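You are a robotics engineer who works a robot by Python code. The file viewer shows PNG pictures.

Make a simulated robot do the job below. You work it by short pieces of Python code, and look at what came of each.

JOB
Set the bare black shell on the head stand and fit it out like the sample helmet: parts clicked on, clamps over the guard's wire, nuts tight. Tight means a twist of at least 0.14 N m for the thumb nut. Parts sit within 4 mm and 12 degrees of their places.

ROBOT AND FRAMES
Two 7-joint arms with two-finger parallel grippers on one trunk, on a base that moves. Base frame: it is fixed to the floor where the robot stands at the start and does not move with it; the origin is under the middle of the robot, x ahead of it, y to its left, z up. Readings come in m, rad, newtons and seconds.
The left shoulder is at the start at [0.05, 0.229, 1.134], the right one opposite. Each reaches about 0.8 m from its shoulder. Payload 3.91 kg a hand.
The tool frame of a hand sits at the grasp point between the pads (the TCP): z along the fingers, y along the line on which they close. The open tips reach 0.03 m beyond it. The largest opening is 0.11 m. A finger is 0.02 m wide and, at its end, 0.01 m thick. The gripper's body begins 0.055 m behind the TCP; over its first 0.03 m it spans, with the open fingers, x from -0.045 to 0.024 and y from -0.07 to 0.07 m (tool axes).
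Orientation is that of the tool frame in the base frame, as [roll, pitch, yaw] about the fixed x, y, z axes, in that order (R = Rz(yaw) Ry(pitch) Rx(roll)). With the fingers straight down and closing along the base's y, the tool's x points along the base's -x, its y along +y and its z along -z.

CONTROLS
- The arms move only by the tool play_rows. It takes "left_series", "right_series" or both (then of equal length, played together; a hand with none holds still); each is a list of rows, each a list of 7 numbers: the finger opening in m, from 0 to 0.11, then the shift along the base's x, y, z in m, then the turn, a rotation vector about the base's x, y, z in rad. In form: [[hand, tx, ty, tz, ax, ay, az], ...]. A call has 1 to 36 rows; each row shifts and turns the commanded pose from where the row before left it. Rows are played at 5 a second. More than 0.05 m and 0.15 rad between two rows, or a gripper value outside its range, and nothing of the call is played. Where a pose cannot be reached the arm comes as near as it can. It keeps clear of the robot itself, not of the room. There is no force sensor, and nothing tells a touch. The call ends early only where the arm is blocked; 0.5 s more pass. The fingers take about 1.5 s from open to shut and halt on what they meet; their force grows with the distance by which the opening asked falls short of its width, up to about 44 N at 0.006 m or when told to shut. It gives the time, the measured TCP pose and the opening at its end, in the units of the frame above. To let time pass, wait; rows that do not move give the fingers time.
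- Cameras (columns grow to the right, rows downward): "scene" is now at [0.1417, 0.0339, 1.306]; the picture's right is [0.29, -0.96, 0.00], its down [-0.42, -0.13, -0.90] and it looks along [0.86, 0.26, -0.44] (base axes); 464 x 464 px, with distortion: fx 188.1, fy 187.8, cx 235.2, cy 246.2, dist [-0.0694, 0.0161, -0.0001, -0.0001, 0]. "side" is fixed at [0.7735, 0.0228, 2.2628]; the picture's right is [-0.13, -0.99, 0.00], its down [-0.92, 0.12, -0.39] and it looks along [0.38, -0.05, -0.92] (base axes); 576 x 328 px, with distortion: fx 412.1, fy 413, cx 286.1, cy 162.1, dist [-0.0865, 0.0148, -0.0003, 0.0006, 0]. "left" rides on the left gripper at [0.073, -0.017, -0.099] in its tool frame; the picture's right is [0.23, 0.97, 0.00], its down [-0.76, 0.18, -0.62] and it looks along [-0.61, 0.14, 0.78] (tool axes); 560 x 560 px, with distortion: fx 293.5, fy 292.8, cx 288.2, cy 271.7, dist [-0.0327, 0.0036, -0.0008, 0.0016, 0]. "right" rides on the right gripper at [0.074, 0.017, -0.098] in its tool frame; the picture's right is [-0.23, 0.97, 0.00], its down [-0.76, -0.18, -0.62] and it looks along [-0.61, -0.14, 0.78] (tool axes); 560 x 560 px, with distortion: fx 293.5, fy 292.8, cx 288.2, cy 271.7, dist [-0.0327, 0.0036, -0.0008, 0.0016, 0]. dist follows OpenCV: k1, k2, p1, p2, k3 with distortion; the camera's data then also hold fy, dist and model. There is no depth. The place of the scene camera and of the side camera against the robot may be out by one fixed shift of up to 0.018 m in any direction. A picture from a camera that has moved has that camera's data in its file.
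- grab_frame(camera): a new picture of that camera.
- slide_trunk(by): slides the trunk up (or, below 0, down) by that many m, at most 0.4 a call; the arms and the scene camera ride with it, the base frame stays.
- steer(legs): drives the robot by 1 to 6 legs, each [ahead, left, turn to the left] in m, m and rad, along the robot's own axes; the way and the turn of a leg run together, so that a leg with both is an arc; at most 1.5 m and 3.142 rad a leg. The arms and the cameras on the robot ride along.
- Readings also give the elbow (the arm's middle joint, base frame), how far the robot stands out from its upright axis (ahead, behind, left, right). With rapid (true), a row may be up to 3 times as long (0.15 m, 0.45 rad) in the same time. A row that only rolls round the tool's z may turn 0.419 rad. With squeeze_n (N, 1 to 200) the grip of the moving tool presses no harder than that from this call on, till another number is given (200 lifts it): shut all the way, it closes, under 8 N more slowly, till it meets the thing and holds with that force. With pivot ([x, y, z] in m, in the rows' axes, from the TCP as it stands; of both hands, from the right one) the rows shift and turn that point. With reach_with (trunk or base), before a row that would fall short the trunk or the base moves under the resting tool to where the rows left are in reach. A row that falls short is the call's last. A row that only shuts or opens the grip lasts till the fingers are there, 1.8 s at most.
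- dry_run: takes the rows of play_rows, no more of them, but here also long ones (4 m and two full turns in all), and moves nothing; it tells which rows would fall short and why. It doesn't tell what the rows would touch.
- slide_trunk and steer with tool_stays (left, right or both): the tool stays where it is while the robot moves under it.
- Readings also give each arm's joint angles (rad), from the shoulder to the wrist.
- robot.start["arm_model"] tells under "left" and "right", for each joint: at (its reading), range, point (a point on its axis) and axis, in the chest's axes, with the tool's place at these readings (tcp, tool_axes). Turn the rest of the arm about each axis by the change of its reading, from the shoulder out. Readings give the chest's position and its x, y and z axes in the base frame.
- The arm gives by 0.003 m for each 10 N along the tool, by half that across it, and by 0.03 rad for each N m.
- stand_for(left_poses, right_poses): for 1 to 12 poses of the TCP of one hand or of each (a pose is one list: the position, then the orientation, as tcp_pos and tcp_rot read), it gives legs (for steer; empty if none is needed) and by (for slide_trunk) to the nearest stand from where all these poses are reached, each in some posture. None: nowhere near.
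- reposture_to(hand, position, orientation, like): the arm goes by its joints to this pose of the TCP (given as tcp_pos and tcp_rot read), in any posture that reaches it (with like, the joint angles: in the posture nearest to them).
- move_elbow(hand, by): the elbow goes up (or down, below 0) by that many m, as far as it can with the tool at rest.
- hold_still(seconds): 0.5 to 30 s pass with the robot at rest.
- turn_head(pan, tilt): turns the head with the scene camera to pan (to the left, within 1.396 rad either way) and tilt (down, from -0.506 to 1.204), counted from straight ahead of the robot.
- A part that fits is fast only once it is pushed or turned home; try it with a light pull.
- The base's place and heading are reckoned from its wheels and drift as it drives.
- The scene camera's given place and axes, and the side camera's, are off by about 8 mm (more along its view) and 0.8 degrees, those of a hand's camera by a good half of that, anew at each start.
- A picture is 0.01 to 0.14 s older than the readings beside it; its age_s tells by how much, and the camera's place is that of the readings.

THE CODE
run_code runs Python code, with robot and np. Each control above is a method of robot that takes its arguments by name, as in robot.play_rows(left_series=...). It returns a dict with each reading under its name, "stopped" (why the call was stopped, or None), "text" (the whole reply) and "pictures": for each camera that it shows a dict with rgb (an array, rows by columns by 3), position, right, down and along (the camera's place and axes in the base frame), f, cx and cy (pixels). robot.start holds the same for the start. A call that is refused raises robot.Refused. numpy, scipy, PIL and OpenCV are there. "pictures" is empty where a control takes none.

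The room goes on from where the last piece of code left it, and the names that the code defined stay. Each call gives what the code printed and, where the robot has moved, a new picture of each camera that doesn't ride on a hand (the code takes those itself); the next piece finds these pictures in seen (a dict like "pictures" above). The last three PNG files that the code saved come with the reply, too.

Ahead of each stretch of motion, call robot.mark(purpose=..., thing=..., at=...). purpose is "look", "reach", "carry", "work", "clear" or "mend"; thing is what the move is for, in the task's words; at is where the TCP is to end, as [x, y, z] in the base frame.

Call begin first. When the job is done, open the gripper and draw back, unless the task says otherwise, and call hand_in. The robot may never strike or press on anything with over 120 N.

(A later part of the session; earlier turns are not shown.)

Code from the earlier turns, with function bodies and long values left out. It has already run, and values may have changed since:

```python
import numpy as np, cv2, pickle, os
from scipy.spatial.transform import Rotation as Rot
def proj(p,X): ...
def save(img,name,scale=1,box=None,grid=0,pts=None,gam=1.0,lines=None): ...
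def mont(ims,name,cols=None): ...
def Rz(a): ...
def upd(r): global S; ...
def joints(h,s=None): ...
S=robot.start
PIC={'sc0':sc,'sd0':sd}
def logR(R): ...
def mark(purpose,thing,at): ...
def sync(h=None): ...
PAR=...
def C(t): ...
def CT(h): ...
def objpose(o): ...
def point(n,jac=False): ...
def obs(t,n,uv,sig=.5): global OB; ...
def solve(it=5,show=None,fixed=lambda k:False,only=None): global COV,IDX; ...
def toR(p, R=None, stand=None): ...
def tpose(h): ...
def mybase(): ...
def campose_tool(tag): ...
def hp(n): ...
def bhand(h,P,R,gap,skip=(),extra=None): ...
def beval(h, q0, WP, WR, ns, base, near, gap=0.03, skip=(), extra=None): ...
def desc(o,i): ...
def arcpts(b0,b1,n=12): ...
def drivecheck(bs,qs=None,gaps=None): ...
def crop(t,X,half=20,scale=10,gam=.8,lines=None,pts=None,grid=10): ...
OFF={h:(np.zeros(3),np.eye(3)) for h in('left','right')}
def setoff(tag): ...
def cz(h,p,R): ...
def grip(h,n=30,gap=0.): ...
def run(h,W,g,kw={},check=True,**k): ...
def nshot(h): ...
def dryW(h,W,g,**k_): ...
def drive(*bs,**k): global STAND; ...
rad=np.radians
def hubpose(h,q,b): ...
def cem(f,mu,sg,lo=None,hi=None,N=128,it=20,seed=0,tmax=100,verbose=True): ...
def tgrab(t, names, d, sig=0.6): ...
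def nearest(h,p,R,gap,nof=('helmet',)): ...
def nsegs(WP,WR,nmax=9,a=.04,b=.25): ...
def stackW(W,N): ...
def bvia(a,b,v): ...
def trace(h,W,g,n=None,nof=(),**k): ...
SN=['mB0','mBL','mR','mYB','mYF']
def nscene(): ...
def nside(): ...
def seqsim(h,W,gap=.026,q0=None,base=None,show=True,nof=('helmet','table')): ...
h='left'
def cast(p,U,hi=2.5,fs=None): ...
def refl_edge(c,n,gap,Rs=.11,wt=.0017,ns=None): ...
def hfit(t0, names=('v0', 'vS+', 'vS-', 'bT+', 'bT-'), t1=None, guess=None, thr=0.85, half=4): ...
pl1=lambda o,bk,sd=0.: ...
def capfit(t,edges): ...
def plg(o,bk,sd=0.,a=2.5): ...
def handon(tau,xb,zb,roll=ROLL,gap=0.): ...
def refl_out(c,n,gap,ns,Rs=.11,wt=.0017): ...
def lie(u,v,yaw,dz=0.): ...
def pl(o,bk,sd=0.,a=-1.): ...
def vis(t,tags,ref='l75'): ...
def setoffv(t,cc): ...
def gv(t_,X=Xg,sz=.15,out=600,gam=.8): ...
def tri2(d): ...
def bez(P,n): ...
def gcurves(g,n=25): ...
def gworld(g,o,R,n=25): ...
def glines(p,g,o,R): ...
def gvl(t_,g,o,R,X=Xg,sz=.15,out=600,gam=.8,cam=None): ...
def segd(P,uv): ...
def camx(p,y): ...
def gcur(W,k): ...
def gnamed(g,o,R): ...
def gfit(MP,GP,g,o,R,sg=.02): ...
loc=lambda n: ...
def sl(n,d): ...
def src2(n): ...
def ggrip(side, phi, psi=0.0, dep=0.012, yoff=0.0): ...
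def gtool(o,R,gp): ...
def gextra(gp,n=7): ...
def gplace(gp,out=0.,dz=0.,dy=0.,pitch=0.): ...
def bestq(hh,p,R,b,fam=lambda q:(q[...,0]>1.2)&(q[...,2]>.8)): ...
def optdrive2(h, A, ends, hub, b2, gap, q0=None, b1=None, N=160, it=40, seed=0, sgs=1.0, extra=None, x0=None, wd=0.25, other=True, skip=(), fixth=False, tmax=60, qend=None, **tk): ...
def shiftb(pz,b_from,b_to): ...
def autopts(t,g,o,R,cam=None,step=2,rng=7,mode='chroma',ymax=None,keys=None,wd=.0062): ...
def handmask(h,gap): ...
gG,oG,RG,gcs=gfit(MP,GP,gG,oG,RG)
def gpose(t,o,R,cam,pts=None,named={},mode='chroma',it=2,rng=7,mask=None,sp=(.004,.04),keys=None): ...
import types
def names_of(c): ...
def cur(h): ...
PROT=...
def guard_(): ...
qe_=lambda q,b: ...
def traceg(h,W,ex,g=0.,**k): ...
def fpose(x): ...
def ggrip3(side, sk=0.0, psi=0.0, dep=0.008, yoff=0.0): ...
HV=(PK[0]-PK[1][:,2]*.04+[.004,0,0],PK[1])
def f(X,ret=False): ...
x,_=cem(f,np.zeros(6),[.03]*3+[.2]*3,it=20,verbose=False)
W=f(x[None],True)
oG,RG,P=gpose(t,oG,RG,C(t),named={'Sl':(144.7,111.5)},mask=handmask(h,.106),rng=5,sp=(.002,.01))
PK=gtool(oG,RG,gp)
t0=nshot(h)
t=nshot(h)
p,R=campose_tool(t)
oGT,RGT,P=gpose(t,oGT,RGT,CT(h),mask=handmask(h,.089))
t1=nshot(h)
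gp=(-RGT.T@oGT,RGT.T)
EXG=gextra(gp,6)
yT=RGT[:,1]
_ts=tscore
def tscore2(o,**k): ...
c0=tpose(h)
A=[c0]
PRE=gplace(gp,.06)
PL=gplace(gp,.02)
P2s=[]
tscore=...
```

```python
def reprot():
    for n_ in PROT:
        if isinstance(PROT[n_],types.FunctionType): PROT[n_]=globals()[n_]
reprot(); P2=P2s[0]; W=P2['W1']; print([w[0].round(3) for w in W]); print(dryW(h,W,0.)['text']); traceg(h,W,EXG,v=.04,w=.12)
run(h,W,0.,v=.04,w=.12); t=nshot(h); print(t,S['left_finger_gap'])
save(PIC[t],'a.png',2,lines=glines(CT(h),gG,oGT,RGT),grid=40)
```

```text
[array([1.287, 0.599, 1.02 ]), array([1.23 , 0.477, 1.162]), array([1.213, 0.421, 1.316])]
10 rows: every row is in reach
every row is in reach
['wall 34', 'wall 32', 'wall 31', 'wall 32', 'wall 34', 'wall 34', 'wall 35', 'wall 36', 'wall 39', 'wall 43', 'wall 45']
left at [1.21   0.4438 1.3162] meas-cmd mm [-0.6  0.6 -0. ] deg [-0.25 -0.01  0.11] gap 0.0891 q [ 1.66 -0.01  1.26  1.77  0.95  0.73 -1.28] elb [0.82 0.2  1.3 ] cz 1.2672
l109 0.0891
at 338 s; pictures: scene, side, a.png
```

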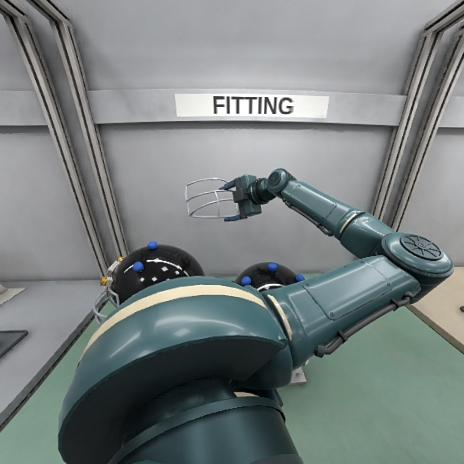

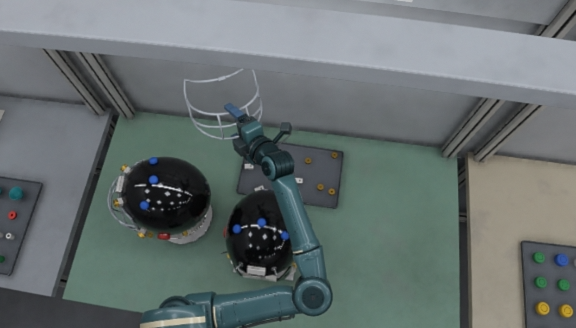

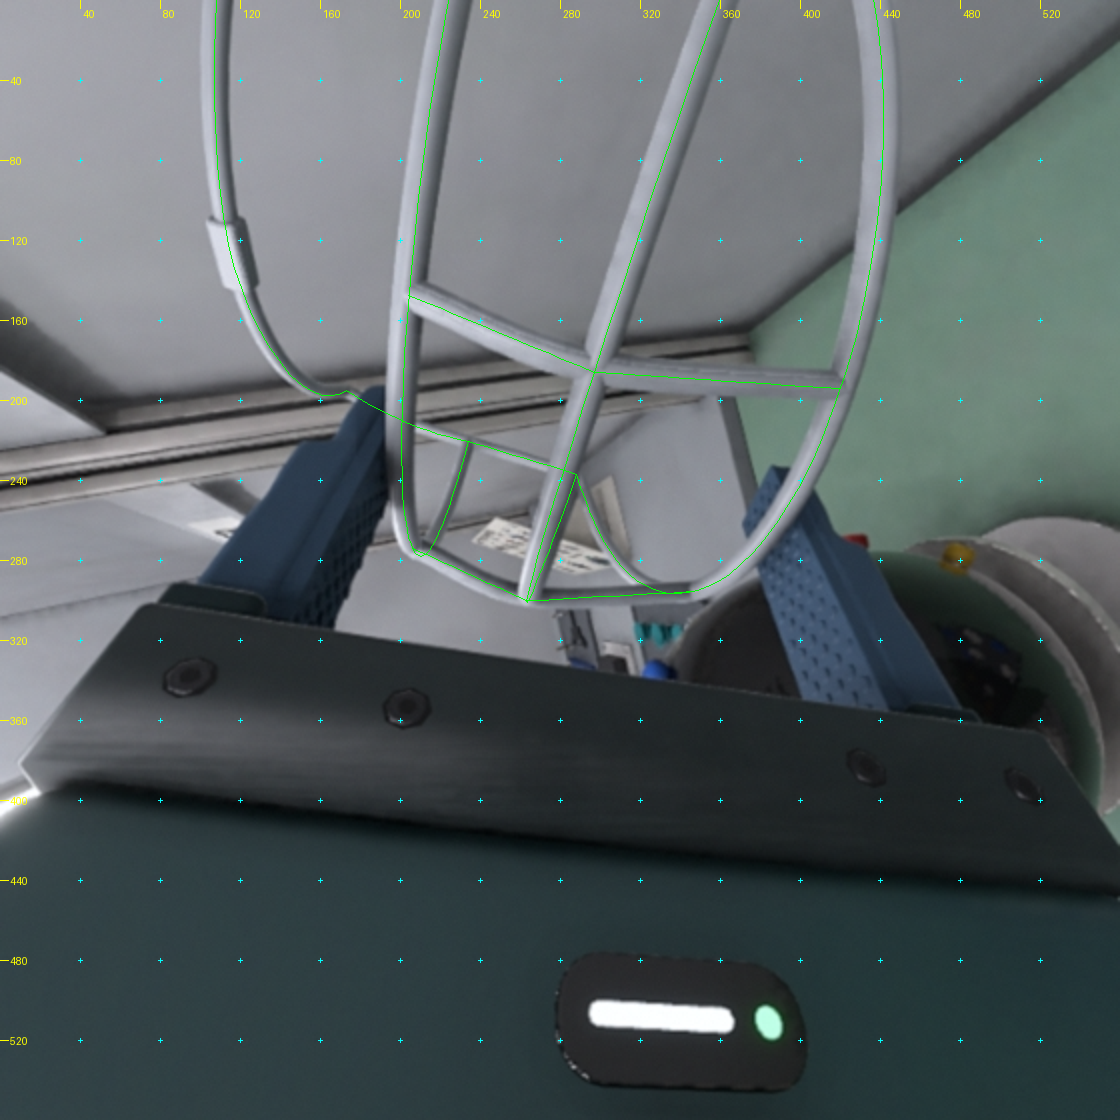

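```python
b3=P2['b2'].copy(); b=mybase(); bt=b3.copy(); bt[3]=b[3]; q=joints(h)
pts=np.array(arcpts(b,bt)); pp,RR,_=hubpose(h,np.tile(q,(len(pts),1)),pts); print(np.round(bhand(h,pp,RR,.089,(),EXG),3).min(1)); drivecheck([bt])
drive(bt); ts=nscene(); t=nshot(h); print(ts,t)
mont([save(C(t),None,1.6,pts=[proj(C(t),hp(n)) for n in ('bT+','bT-','bS+','v0','vS+','vS-','cu+','cl+')]),save(C(ts),None,1.93,pts=[proj(C(ts),point(n)) for n in SN]+[proj(C(ts),hp(n)) for n in('v0','vS+','vS-')])],'a.png')
```

```text
[0.068 0.048]
wheel-leg 0.582  edge 0.024 | left hand 0.068 helmet arm 0.079 end [0.76 0.28 1.32] | right hand 0.155 sample arm 0.138 end [-0.02 -0.02  1.33]
legs [[-0.078 -0.418 -0.225]] base [ 0.083   0.4892 -1.5426  1.2685] stand 15 t 342.5
sc36 l110
at 343 s; pictures: scene, side, a.png
```

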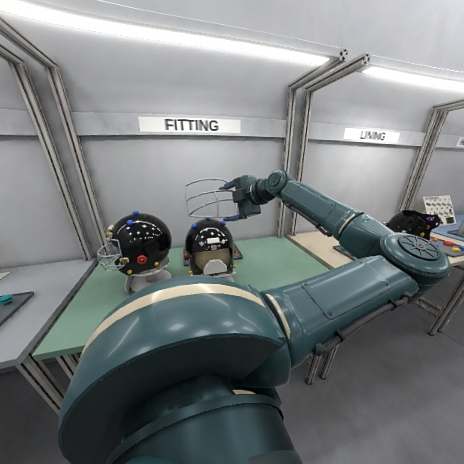

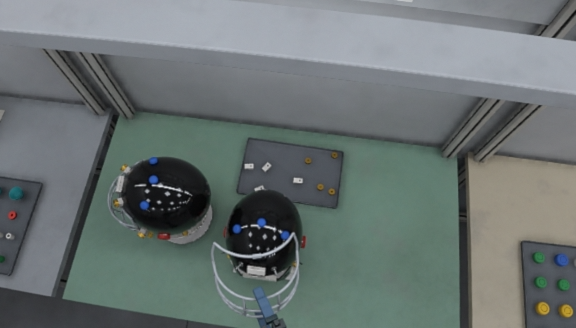

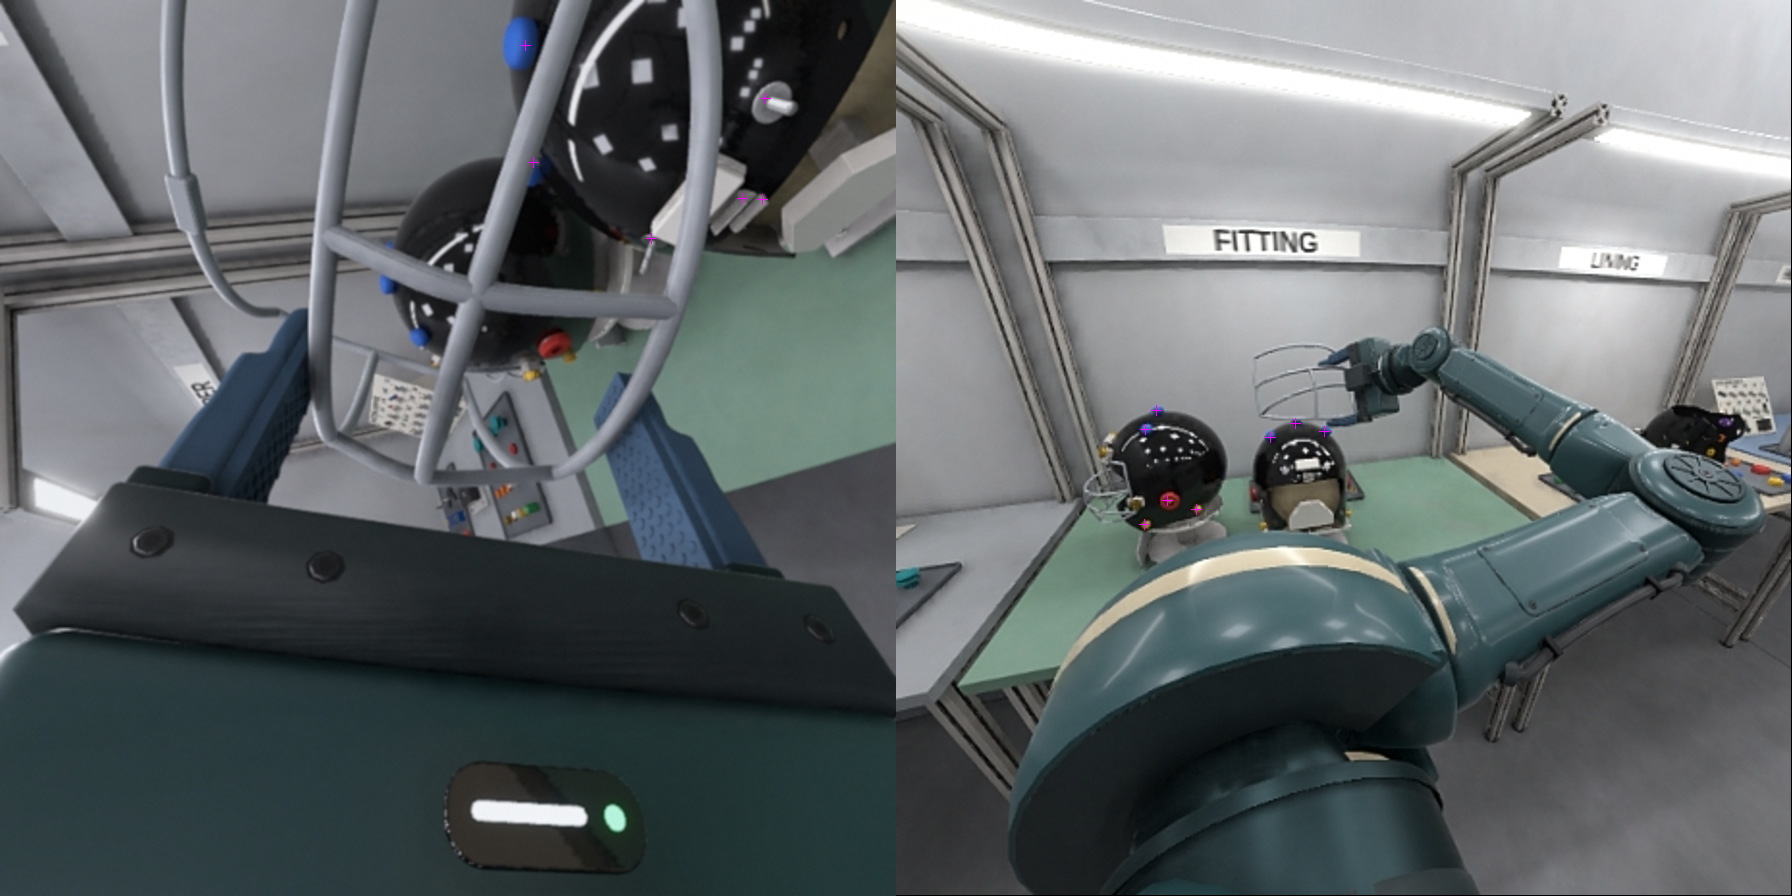

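```python
tgrab(ts,SN,np.array([0,0.]))
p=C(t); names=('bT+','bTt+','bT-','bTt-','cu+','cl+','cu-','cl-'); pts=[proj(p,hp(n)) for n in names]; print(dict(zip(names,np.round(pts,1).tolist())))
mont([crop(t,(484,64),24,16,.8,pts=pts),crop(t,(460,135),24,16,.8,pts=pts),crop(t,(406,158),24,16,.8,pts=pts)],'a.png',3)
```

```text
mB0 [0.7 0.2] mBL [ 0.5 -0.3] mR [ 0.7 -0.5] mYB [ 0.1 -0.6] mYF [ 0.4 -0.3] sc36 5 rms 0.27 worst mYB [0.3 0.3] | nuis [ 0. -0. -0.] [ 0.01 -0.    0.  ]
base [ 0.0799  0.4895 -1.5416  1.2685] sd [5.  7.7 8.6]
{'bT+': [477.6, 56.7], 'bTt+': [489.4, 59.4], 'bT-': [406.4, 145.8], 'bTt-': [399.8, 165.8], 'cu+': [463.1, 120.2], 'cl+': [475.9, 120.7], 'cu-': [443.5, 141.1], 'cl-': [456.8, 140.1]}
at 343 s; pictures: none, as the robot has not moved
```

View /workdir/runs/start0/a.png

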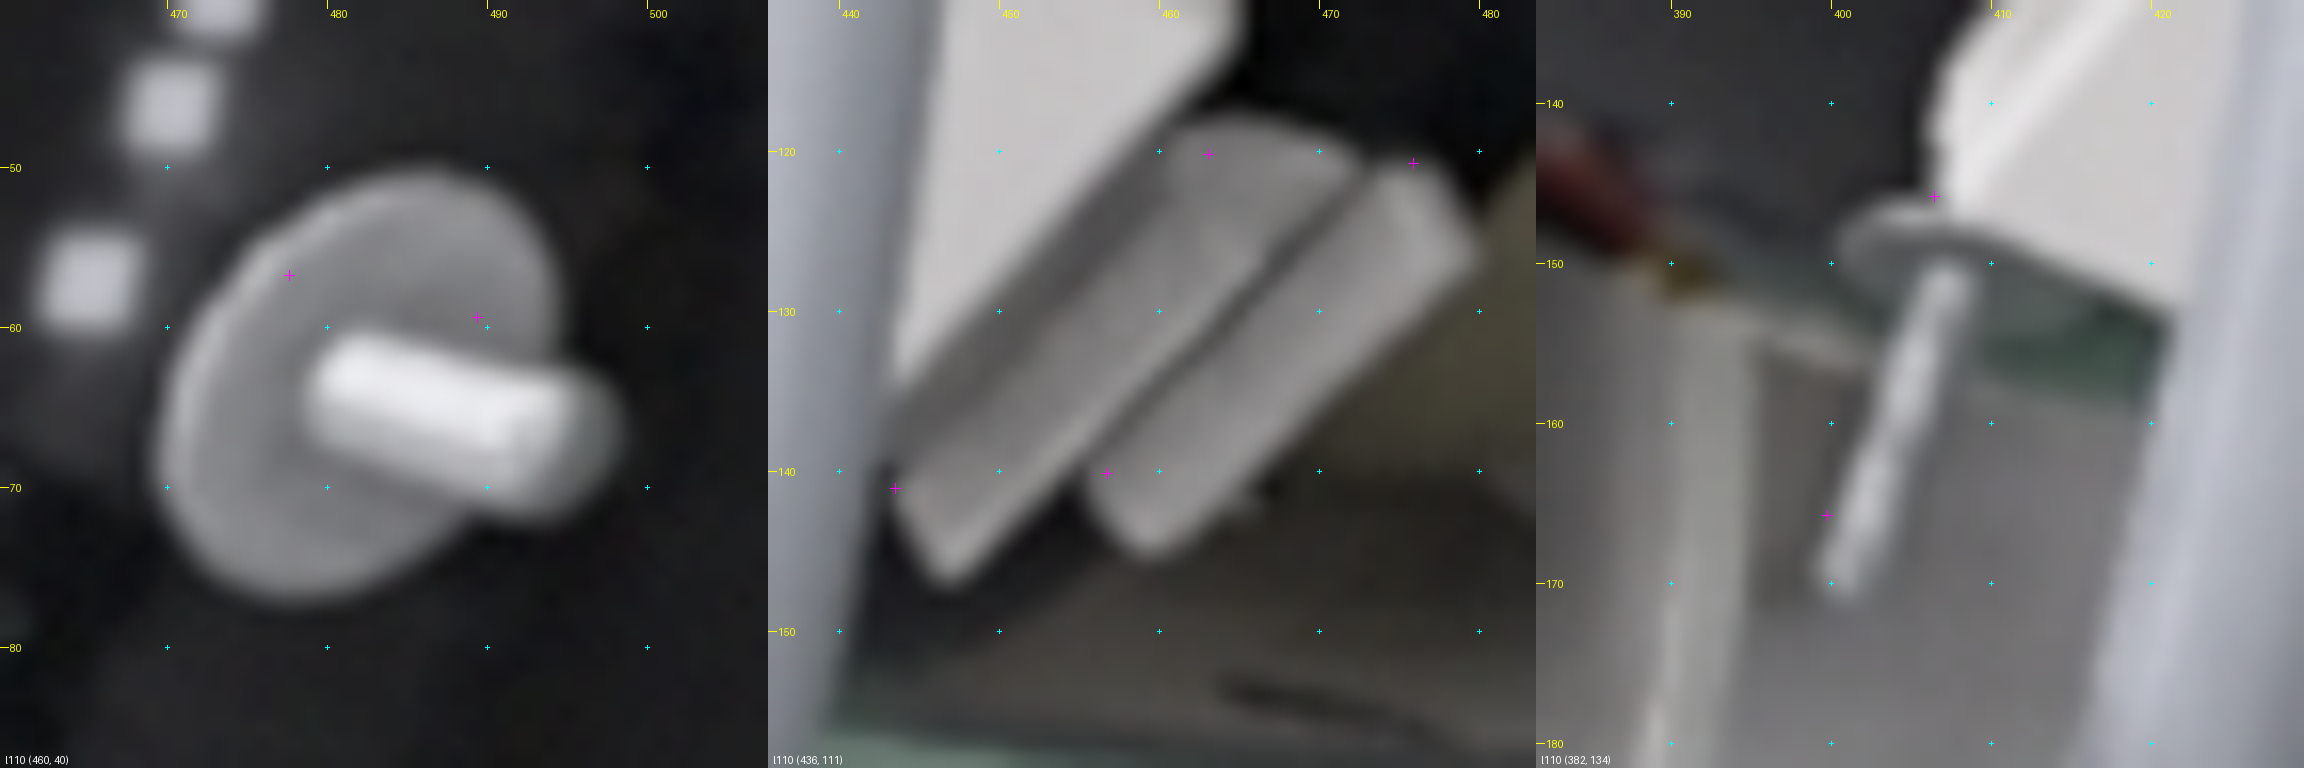

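```python
for n,uv in [('bT+',(482.5,64)),('bTt+',(493.7,67.7)),('bT-',(408,150.5)),('bTt-',(401,170)),('cu-',(446.8,146.7)),('cl-',(459.5,145.3)),('cl+',(479.7,126.7)),('cu+',(466,126.7)),('clr-',(455.3,140.3)),('clr+',(473.8,121.5))]: obs(t,'H:'+n,uv,.7)
solve(4,show=(t,ts)); print(mybase(),PAR['obj','H'],[(n,(PAR['m',n]*1e3).round(1)) for n in('cu','cl','clr')])
b=mybase(); bl=b.copy(); bl[3]=1.15; q=joints(h)
pts=np.array([b+(bl-b)*s_ for s_ in np.linspace(0,1,5)]); pp,RR,_=hubpose(h,np.tile(q,(len(pts),1)),pts); print(np.round(bhand(h,pp,RR,.089,(),EXG),3))
SLV=np.array([.125,0,.0465]); PRE=gplace(gp,.045)
s0=(pp[-1],RR[-1])
def f(X,ret=False):
    n=len(X); W=stackW([s0,bvia(s0,PRE,X),PRE,gplace(gp,.012)],n); s,o=beval(h,q,*W,nsegs(*W),bl,[3],.089,(),EXG)
    if ret: print(desc(o,0)); return list(zip(W[0][0],W[1][0]))
    return np.minimum(tscore(o),qe_(o['Q'][:,-1],0))-.015*o['rows']
x,_=cem(f,np.zeros(6),[.03]*3+[.1]*3,it=15,verbose=False); W=f(x[None],True); print(x.round(3),[w[0].round(3) for w in W])
```

```text
sc36 5 rms 0.34 worst mYB [0.3 0.4] | nuis [ 0.1  0.1 -0. ] [-0.03  0.03 -0.01]
l110 10 rms 0.49 worst H:bTt- [0.6 0.4] | nuis [-0.1 -0.   0. ] [-0.02  0.01 -0.01]
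[ 0.0843  0.4814 -1.5313  1.2685] [ 0.9939  0.3282  1.0749 -0.0032  0.0001  0.0053] [('cu', array([130.1,  11.5,  53.5])), ('cl', array([130.7,  11.1,  38.7])), ('clr', array([124.8,  10.8,  40.3]))]
[[0.15  0.15  0.15  0.15  0.15 ]
 [0.079 0.073 0.059 0.042 0.029]]
m 1.36 arm 4.47 self 4.22 body 5.95 fing 1.00 err 1.02 el 4.11 rows 5 q [ 1.54  0.13  2.1   1.95  1.24 -0.67 -1.03]
[-0.002 -0.008  0.004  0.015  0.019 -0.022] [array([0.772, 0.288, 1.2  ]), array([0.765, 0.298, 1.109]), array([0.762, 0.325, 1.01 ]), array([0.795, 0.325, 1.01 ])]
at 343 s; pictures: none, as the robot has not moved
```

```python
r=upd(robot.slide_trunk(by=float(1.15-mybase()[3]))); sync(); OFF[h]=(np.zeros(3),np.eye(3))
PRE=gplace(gp,.035); W=[tpose(h),W[1],PRE]; traceg(h,W,EXG); print(dryW(h,W+[gplace(gp,-.015)],0.)['text'])
run(h,W,0.); t=nshot(h); print(t)
p=C(t); names=('bT+','bTt+','bT-','bTt-','cu+','cl+','cu-','cl-','bS+','bSt+','jaw+','jaw-'); pts=[proj(p,hp(n)) for n in names]
save(p,'a.png',2,lines=glines(CT(h),gG,oGT,RGT),grid=40,pts=pts)
```

```text
['helm 31', 'helm 27', 'helm 23', 'helm 10', 'helm 16', 'helm 18']
7 rows: every row is in reach
every row is in reach
left at [0.7681 0.3482 1.0096] meas-cmd mm [-0.9  2.6 -0.7] deg [ 0.11  0.15 -0.13] gap 0.0891 q [ 1.57  0.09  2.12  2.03  1.22 -0.69 -1.  ] elb [0.36 0.15 1.13] cz 1.1447
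l111
at 347 s; pictures: scene, side, a.png
```

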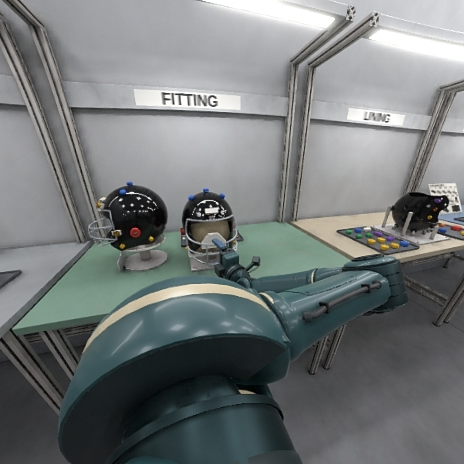

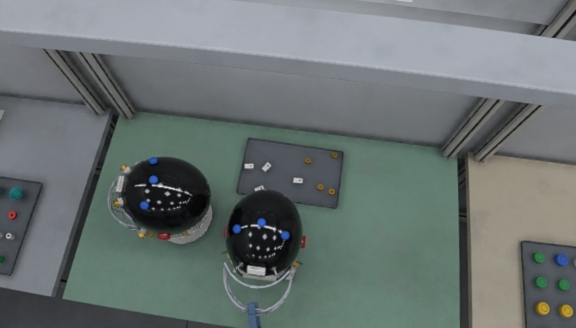

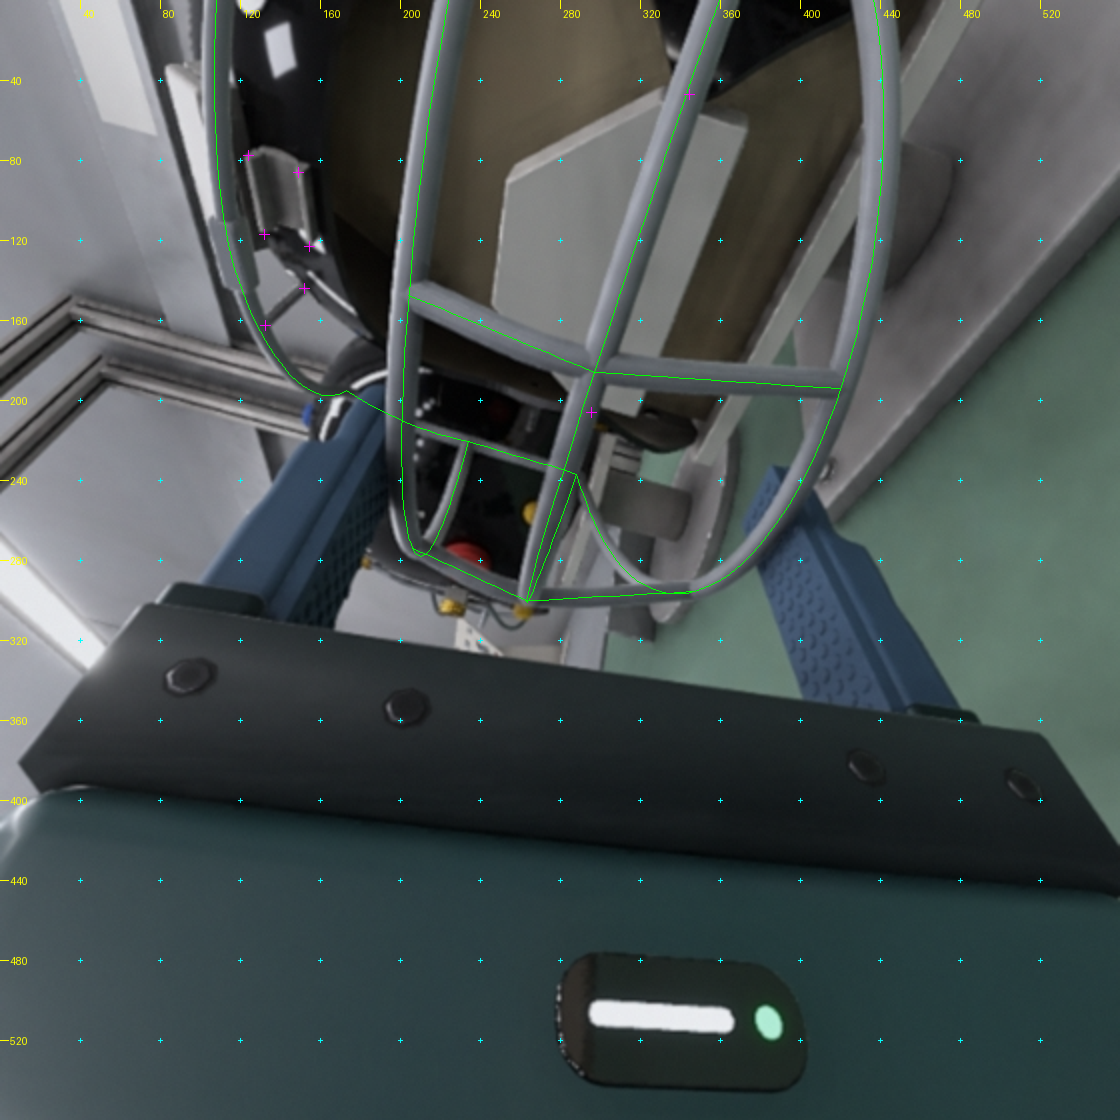

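```python
td=nside(); ts=nscene()
print(dict(zip(names,np.round(pts,1).tolist())))
def gnow(t):
    p_,R_=campose_tool(t); t_,Rh=objpose('H'); o=Rh.T@(p_+R_@oGT-t_); e=np.degrees(logR(Rh.T@R_@RGT)); print(t,'sleeve in shell frame mm',(o*1e3).round(1),'turn deg',e.round(1)); return p_+R_@oGT,R_@RGT
ow,Rw=gnow(t)
mont([crop(t,(135,120),52,9,.7,pts=pts),gvl(td,gG,ow,Rw,ow,.14,936)],'a.png')
```

```text
{'bT+': [128.2, -10.7], 'bTt+': [87.7, -35.6], 'bT-': [152.2, 143.8], 'bTt-': [132.3, 162.3], 'cu+': [124.0, 77.4], 'cl+': [149.2, 85.8], 'cu-': [132.0, 116.9], 'cl-': [154.5, 123.0], 'bS+': [335.8, -113.8], 'bSt+': [349.9, -182.7], 'jaw+': [344.4, 47.2], 'jaw-': [295.3, 206.0]}
l111 sleeve in shell frame mm [159.8  -2.   45.9] turn deg [-0.1 -0.2 -0.1]
at 347 s; pictures: a.png
```

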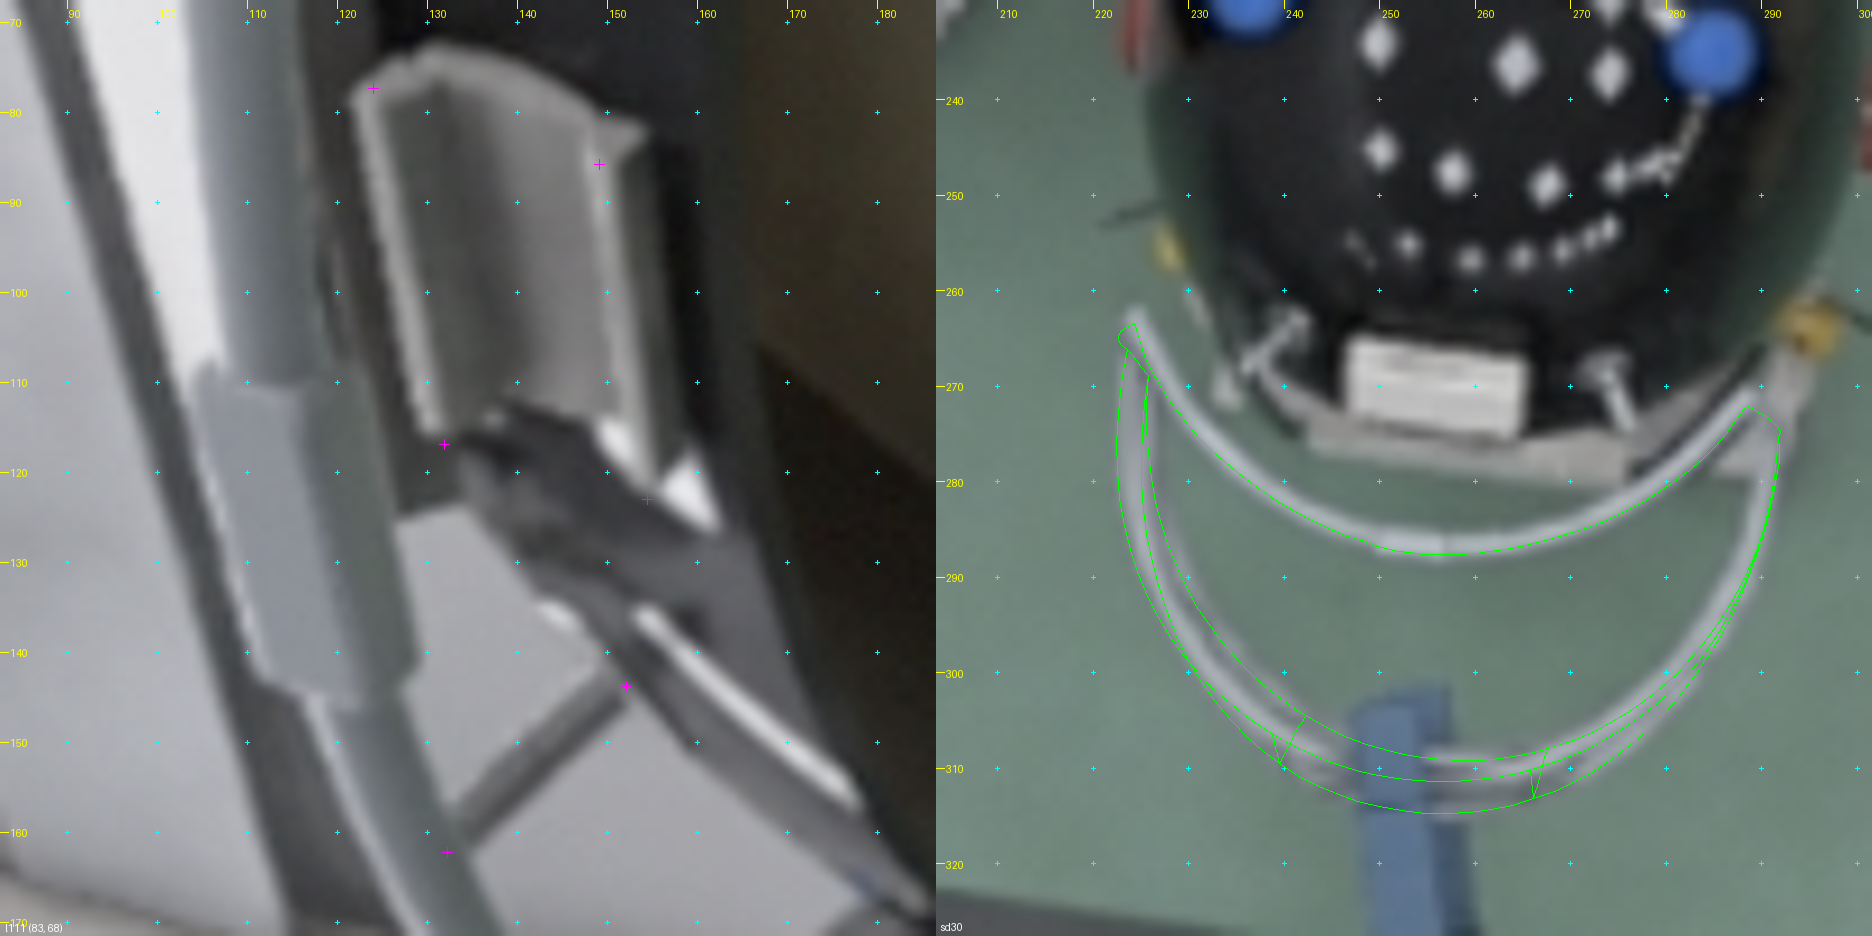

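```python
for n,uv in [('cu+',(122.5,78.7)),('cl+',(148.7,84)),('cu-',(130,116)),('cl-',(154.2,121.5)),('bT-',(151,141.7)),('bTt-',(131.7,160.7))]: obs(t,'H:'+n,uv,.7)
solve(4,show=(t,'l110')); print([(n,(PAR['m',n]*1e3).round(1)) for n in('cu','cl','clr')]); gnow(t); setoff(t)
SLV=np.array([.125,0,.0463])
mark('work','face guard',toR(gplace(gp)[0]))
def gmove(seq,v=.015):
    run(h,[tpose(h)]+[cz(h,*gplace(gp,*x)) for x in seq],0.,v=v,blend=.003); t=nshot(h); gnow(t); return t
t=gmove([(.010,)],v=.02)
def gview(t,fn='a.png'):
    p=C(t); pts=[proj(p,hp(n)) for n in names]; mont([crop(t,(130,130),52,9,.7,pts=pts),save(p,None,1.67,lines=glines(CT(h),gG,oGT,RGT),gam=.8)],fn)
gview(t)
```

```text
l110 10 rms 0.46 worst H:bT- [ 0.5 -0.4] | nuis [-0.2 -0.2  0.1] [ 0.01 -0.01 -0.02]
l111 6 rms 0.92 worst H:cu+ [ 0.1 -1.7] | nuis [ 0.5  0.3 -0.1] [-0.05  0.03  0.  ]
[('cu', array([130.4,  11.3,  53.7])), ('cl', array([130.5,  11.1,  38.6])), ('clr', array([124.8,  10.8,  40.4]))]
l111 sleeve in shell frame mm [160.4  -2.1  45.1] turn deg [-0.1 -0.2  0.2]
offset cmd-true mm [ 0.6 -2.4  1. ] deg [-0.11 -0.25  0.02]
left at [0.7959 0.3434 1.01  ] meas-cmd mm [ 1.  -0.2 -1.3] deg [-0.11 -0.19  0.06] gap 0.0891 q [ 1.54  0.14  2.08  1.93  1.23 -0.66 -1.03] elb [0.39 0.16 1.12] cz 1.1447
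l112 sleeve in shell frame mm [134.7   1.3  46.9] turn deg [0.2 0.3 0.1]
at 348 s; pictures: scene, side, a.png
```

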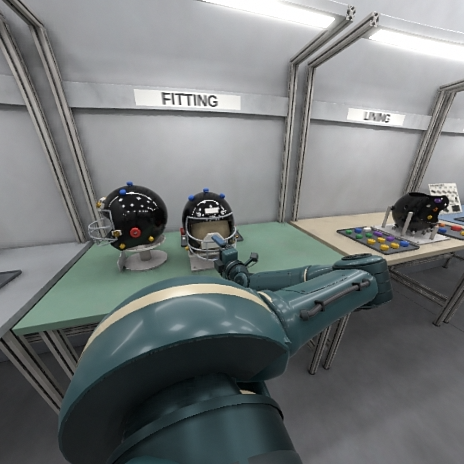

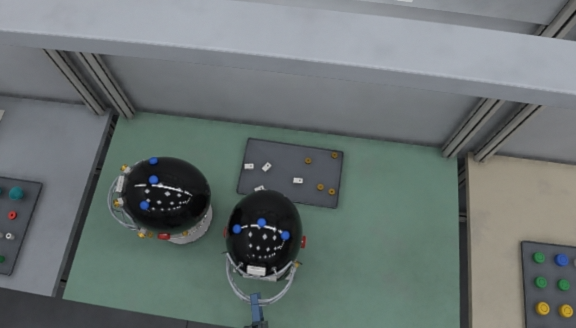

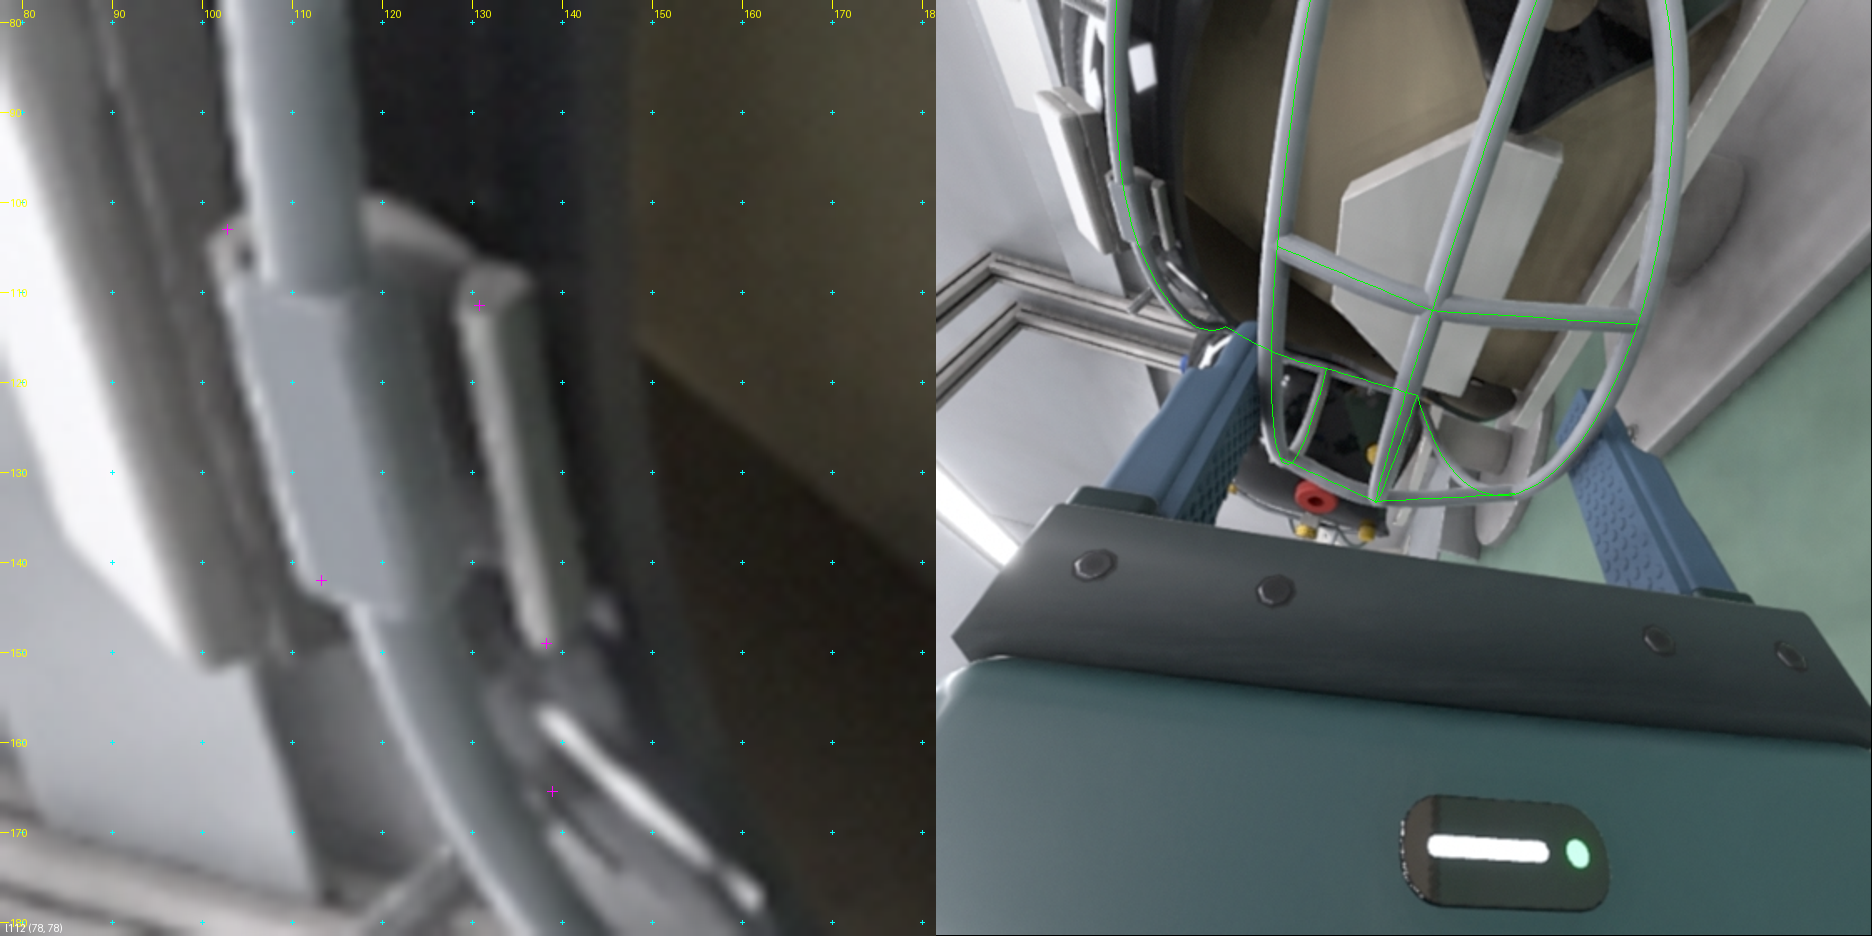

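```python
t=gmove([(.002,0,-.0007,rad(-1)),(-.008,0,-.0007,rad(-2))],v=.008); gview(t); x=hfit('sd15'); print(S['left_finger_gap'])
```

```text
left at [0.8063 0.345  1.0144] meas-cmd mm [-2.7  0.5  0.9] deg [ 0.31 -1.72 -0.06] gap 0.0891 q [ 1.54  0.17  2.06  1.91  1.2  -0.64 -1.02] elb [0.39 0.16 1.12] cz 1.1459
l113 sleeve in shell frame mm [122.8   1.5  51.2] turn deg [-0.1 -0.  -0.1]
v0 [ 5.1 -0.9] 0.85 vS+ [6.3 0.1] 0.98 vS- [8.  0.1] 0.92 bT+ [8.3 2.9] 0.95 bT- [9.8 1.9] 0.95 -> [ 7.5 -0.2] yaw -1.2
0.0891
at 349 s; pictures: scene, side, a.png
```

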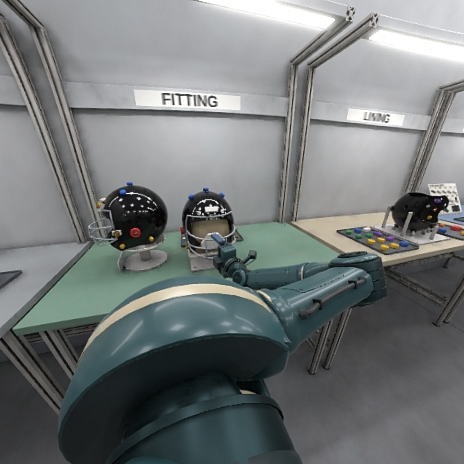

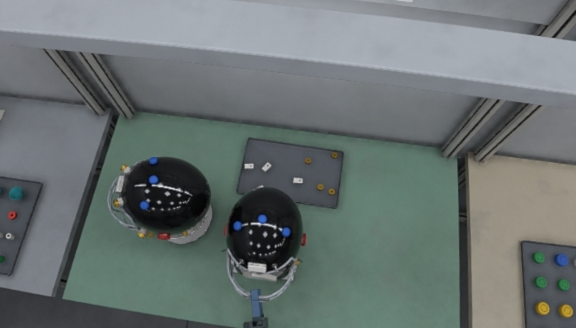

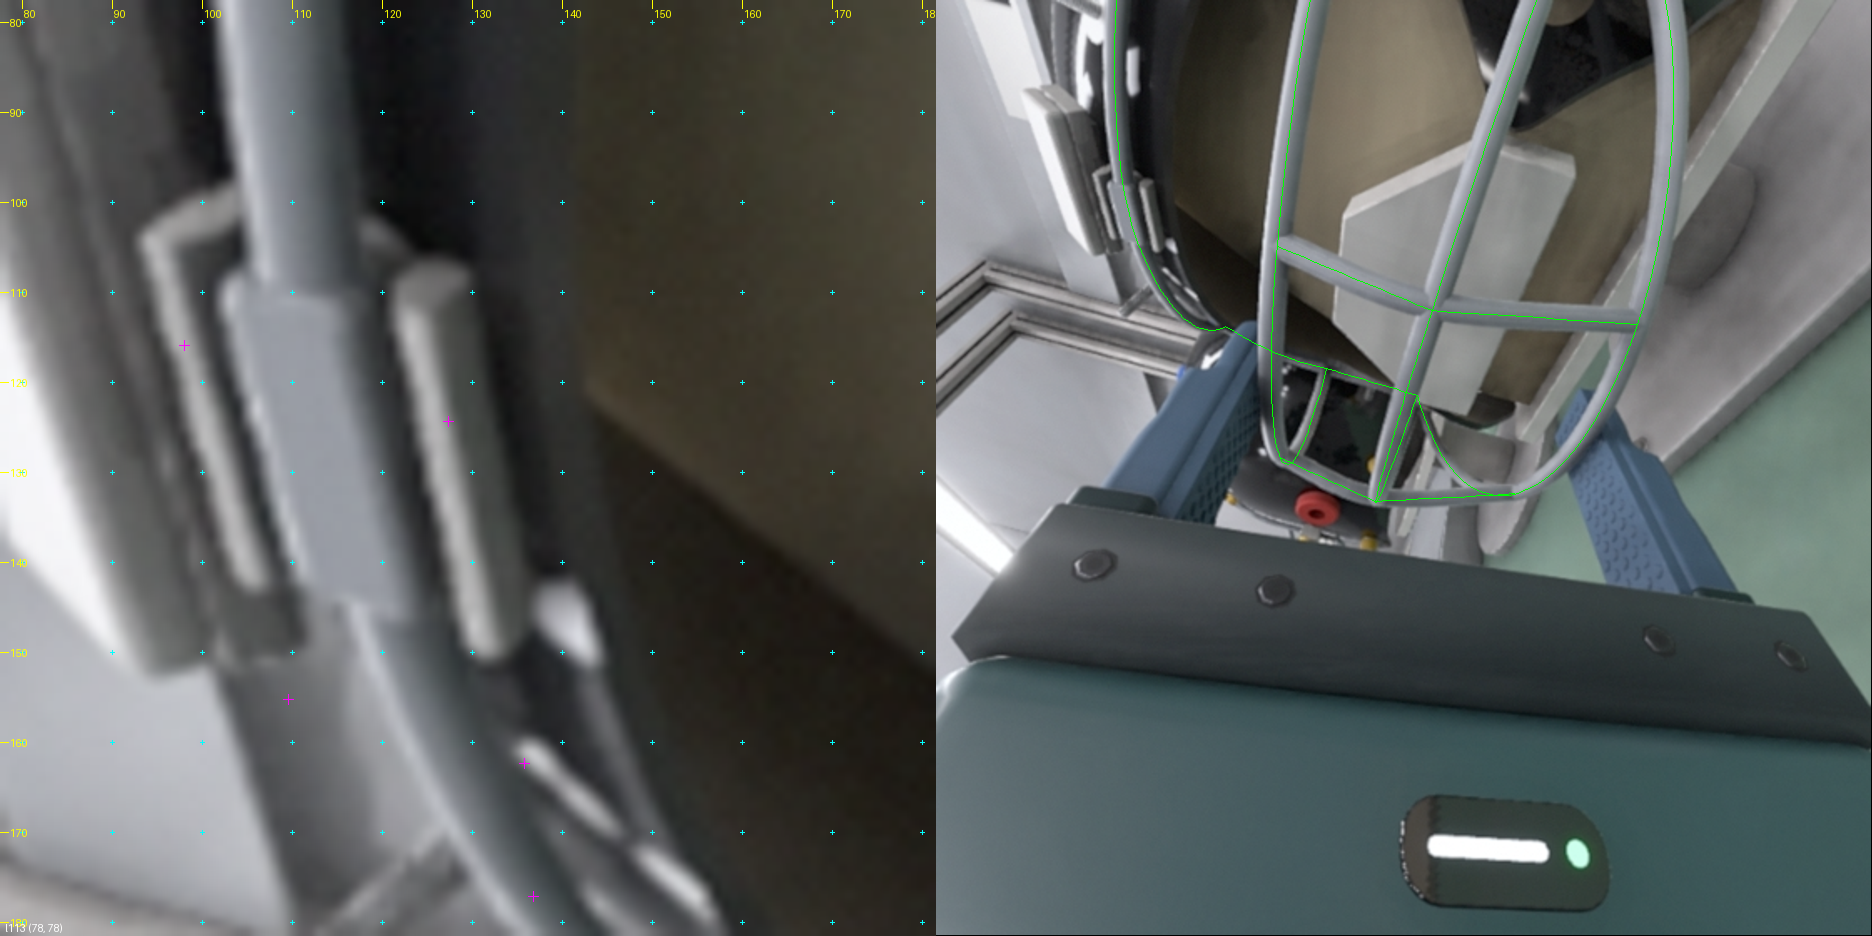

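```python
for t_ in('l111','l112'): print(t_,[(n,proj(C(t_),hp(n)).round(1).tolist()) for n in('jaw+','jaw-','slotS+','notch-','bT+','bTt+','bTt-')])
mont([crop('l112',(340,70),40,7,.7,pts=[proj(C('l112'),hp(n)) for n in('jaw+','slotS+')]),crop('l113',(340,70),40,7,.7),crop('l112',(100,30),40,7,.7,pts=[proj(C('l112'),hp(n)) for n in('bT+','bTt+')]),crop('l113',(100,30),40,7,.7),crop('l112',(140,185),40,7,.7,pts=[proj(C('l112'),hp(n)) for n in('bT-','bTt-')]),crop('l113',(140,185),40,7,.7)],'a.png',2)
td=nside(); ts=nscene(); mont([crop(td,hp('hook'),45,10,.7),crop(ts,hp('hook')-[0,0,.05],38,12,.7)],'b.png')
```

```text
l111 [('jaw+', [342.9, 46.1]), ('jaw-', [294.3, 204.8]), ('slotS+', [374.3, -26.6]), ('notch-', [250.4, 192.1]), ('bT+', [126.7, -11.8]), ('bTt+', [86.3, -36.8]), ('bTt-', [131.6, 161.1])]
l112 [('jaw+', [341.6, 75.3]), ('jaw-', [289.8, 232.9]), ('slotS+', [377.1, -3.8]), ('notch-', [245.0, 214.0]), ('bT+', [106.7, 8.1]), ('bTt+', [59.3, -17.0]), ('bTt-', [117.6, 185.2])]
at 349 s; pictures: a.png, b.png
```

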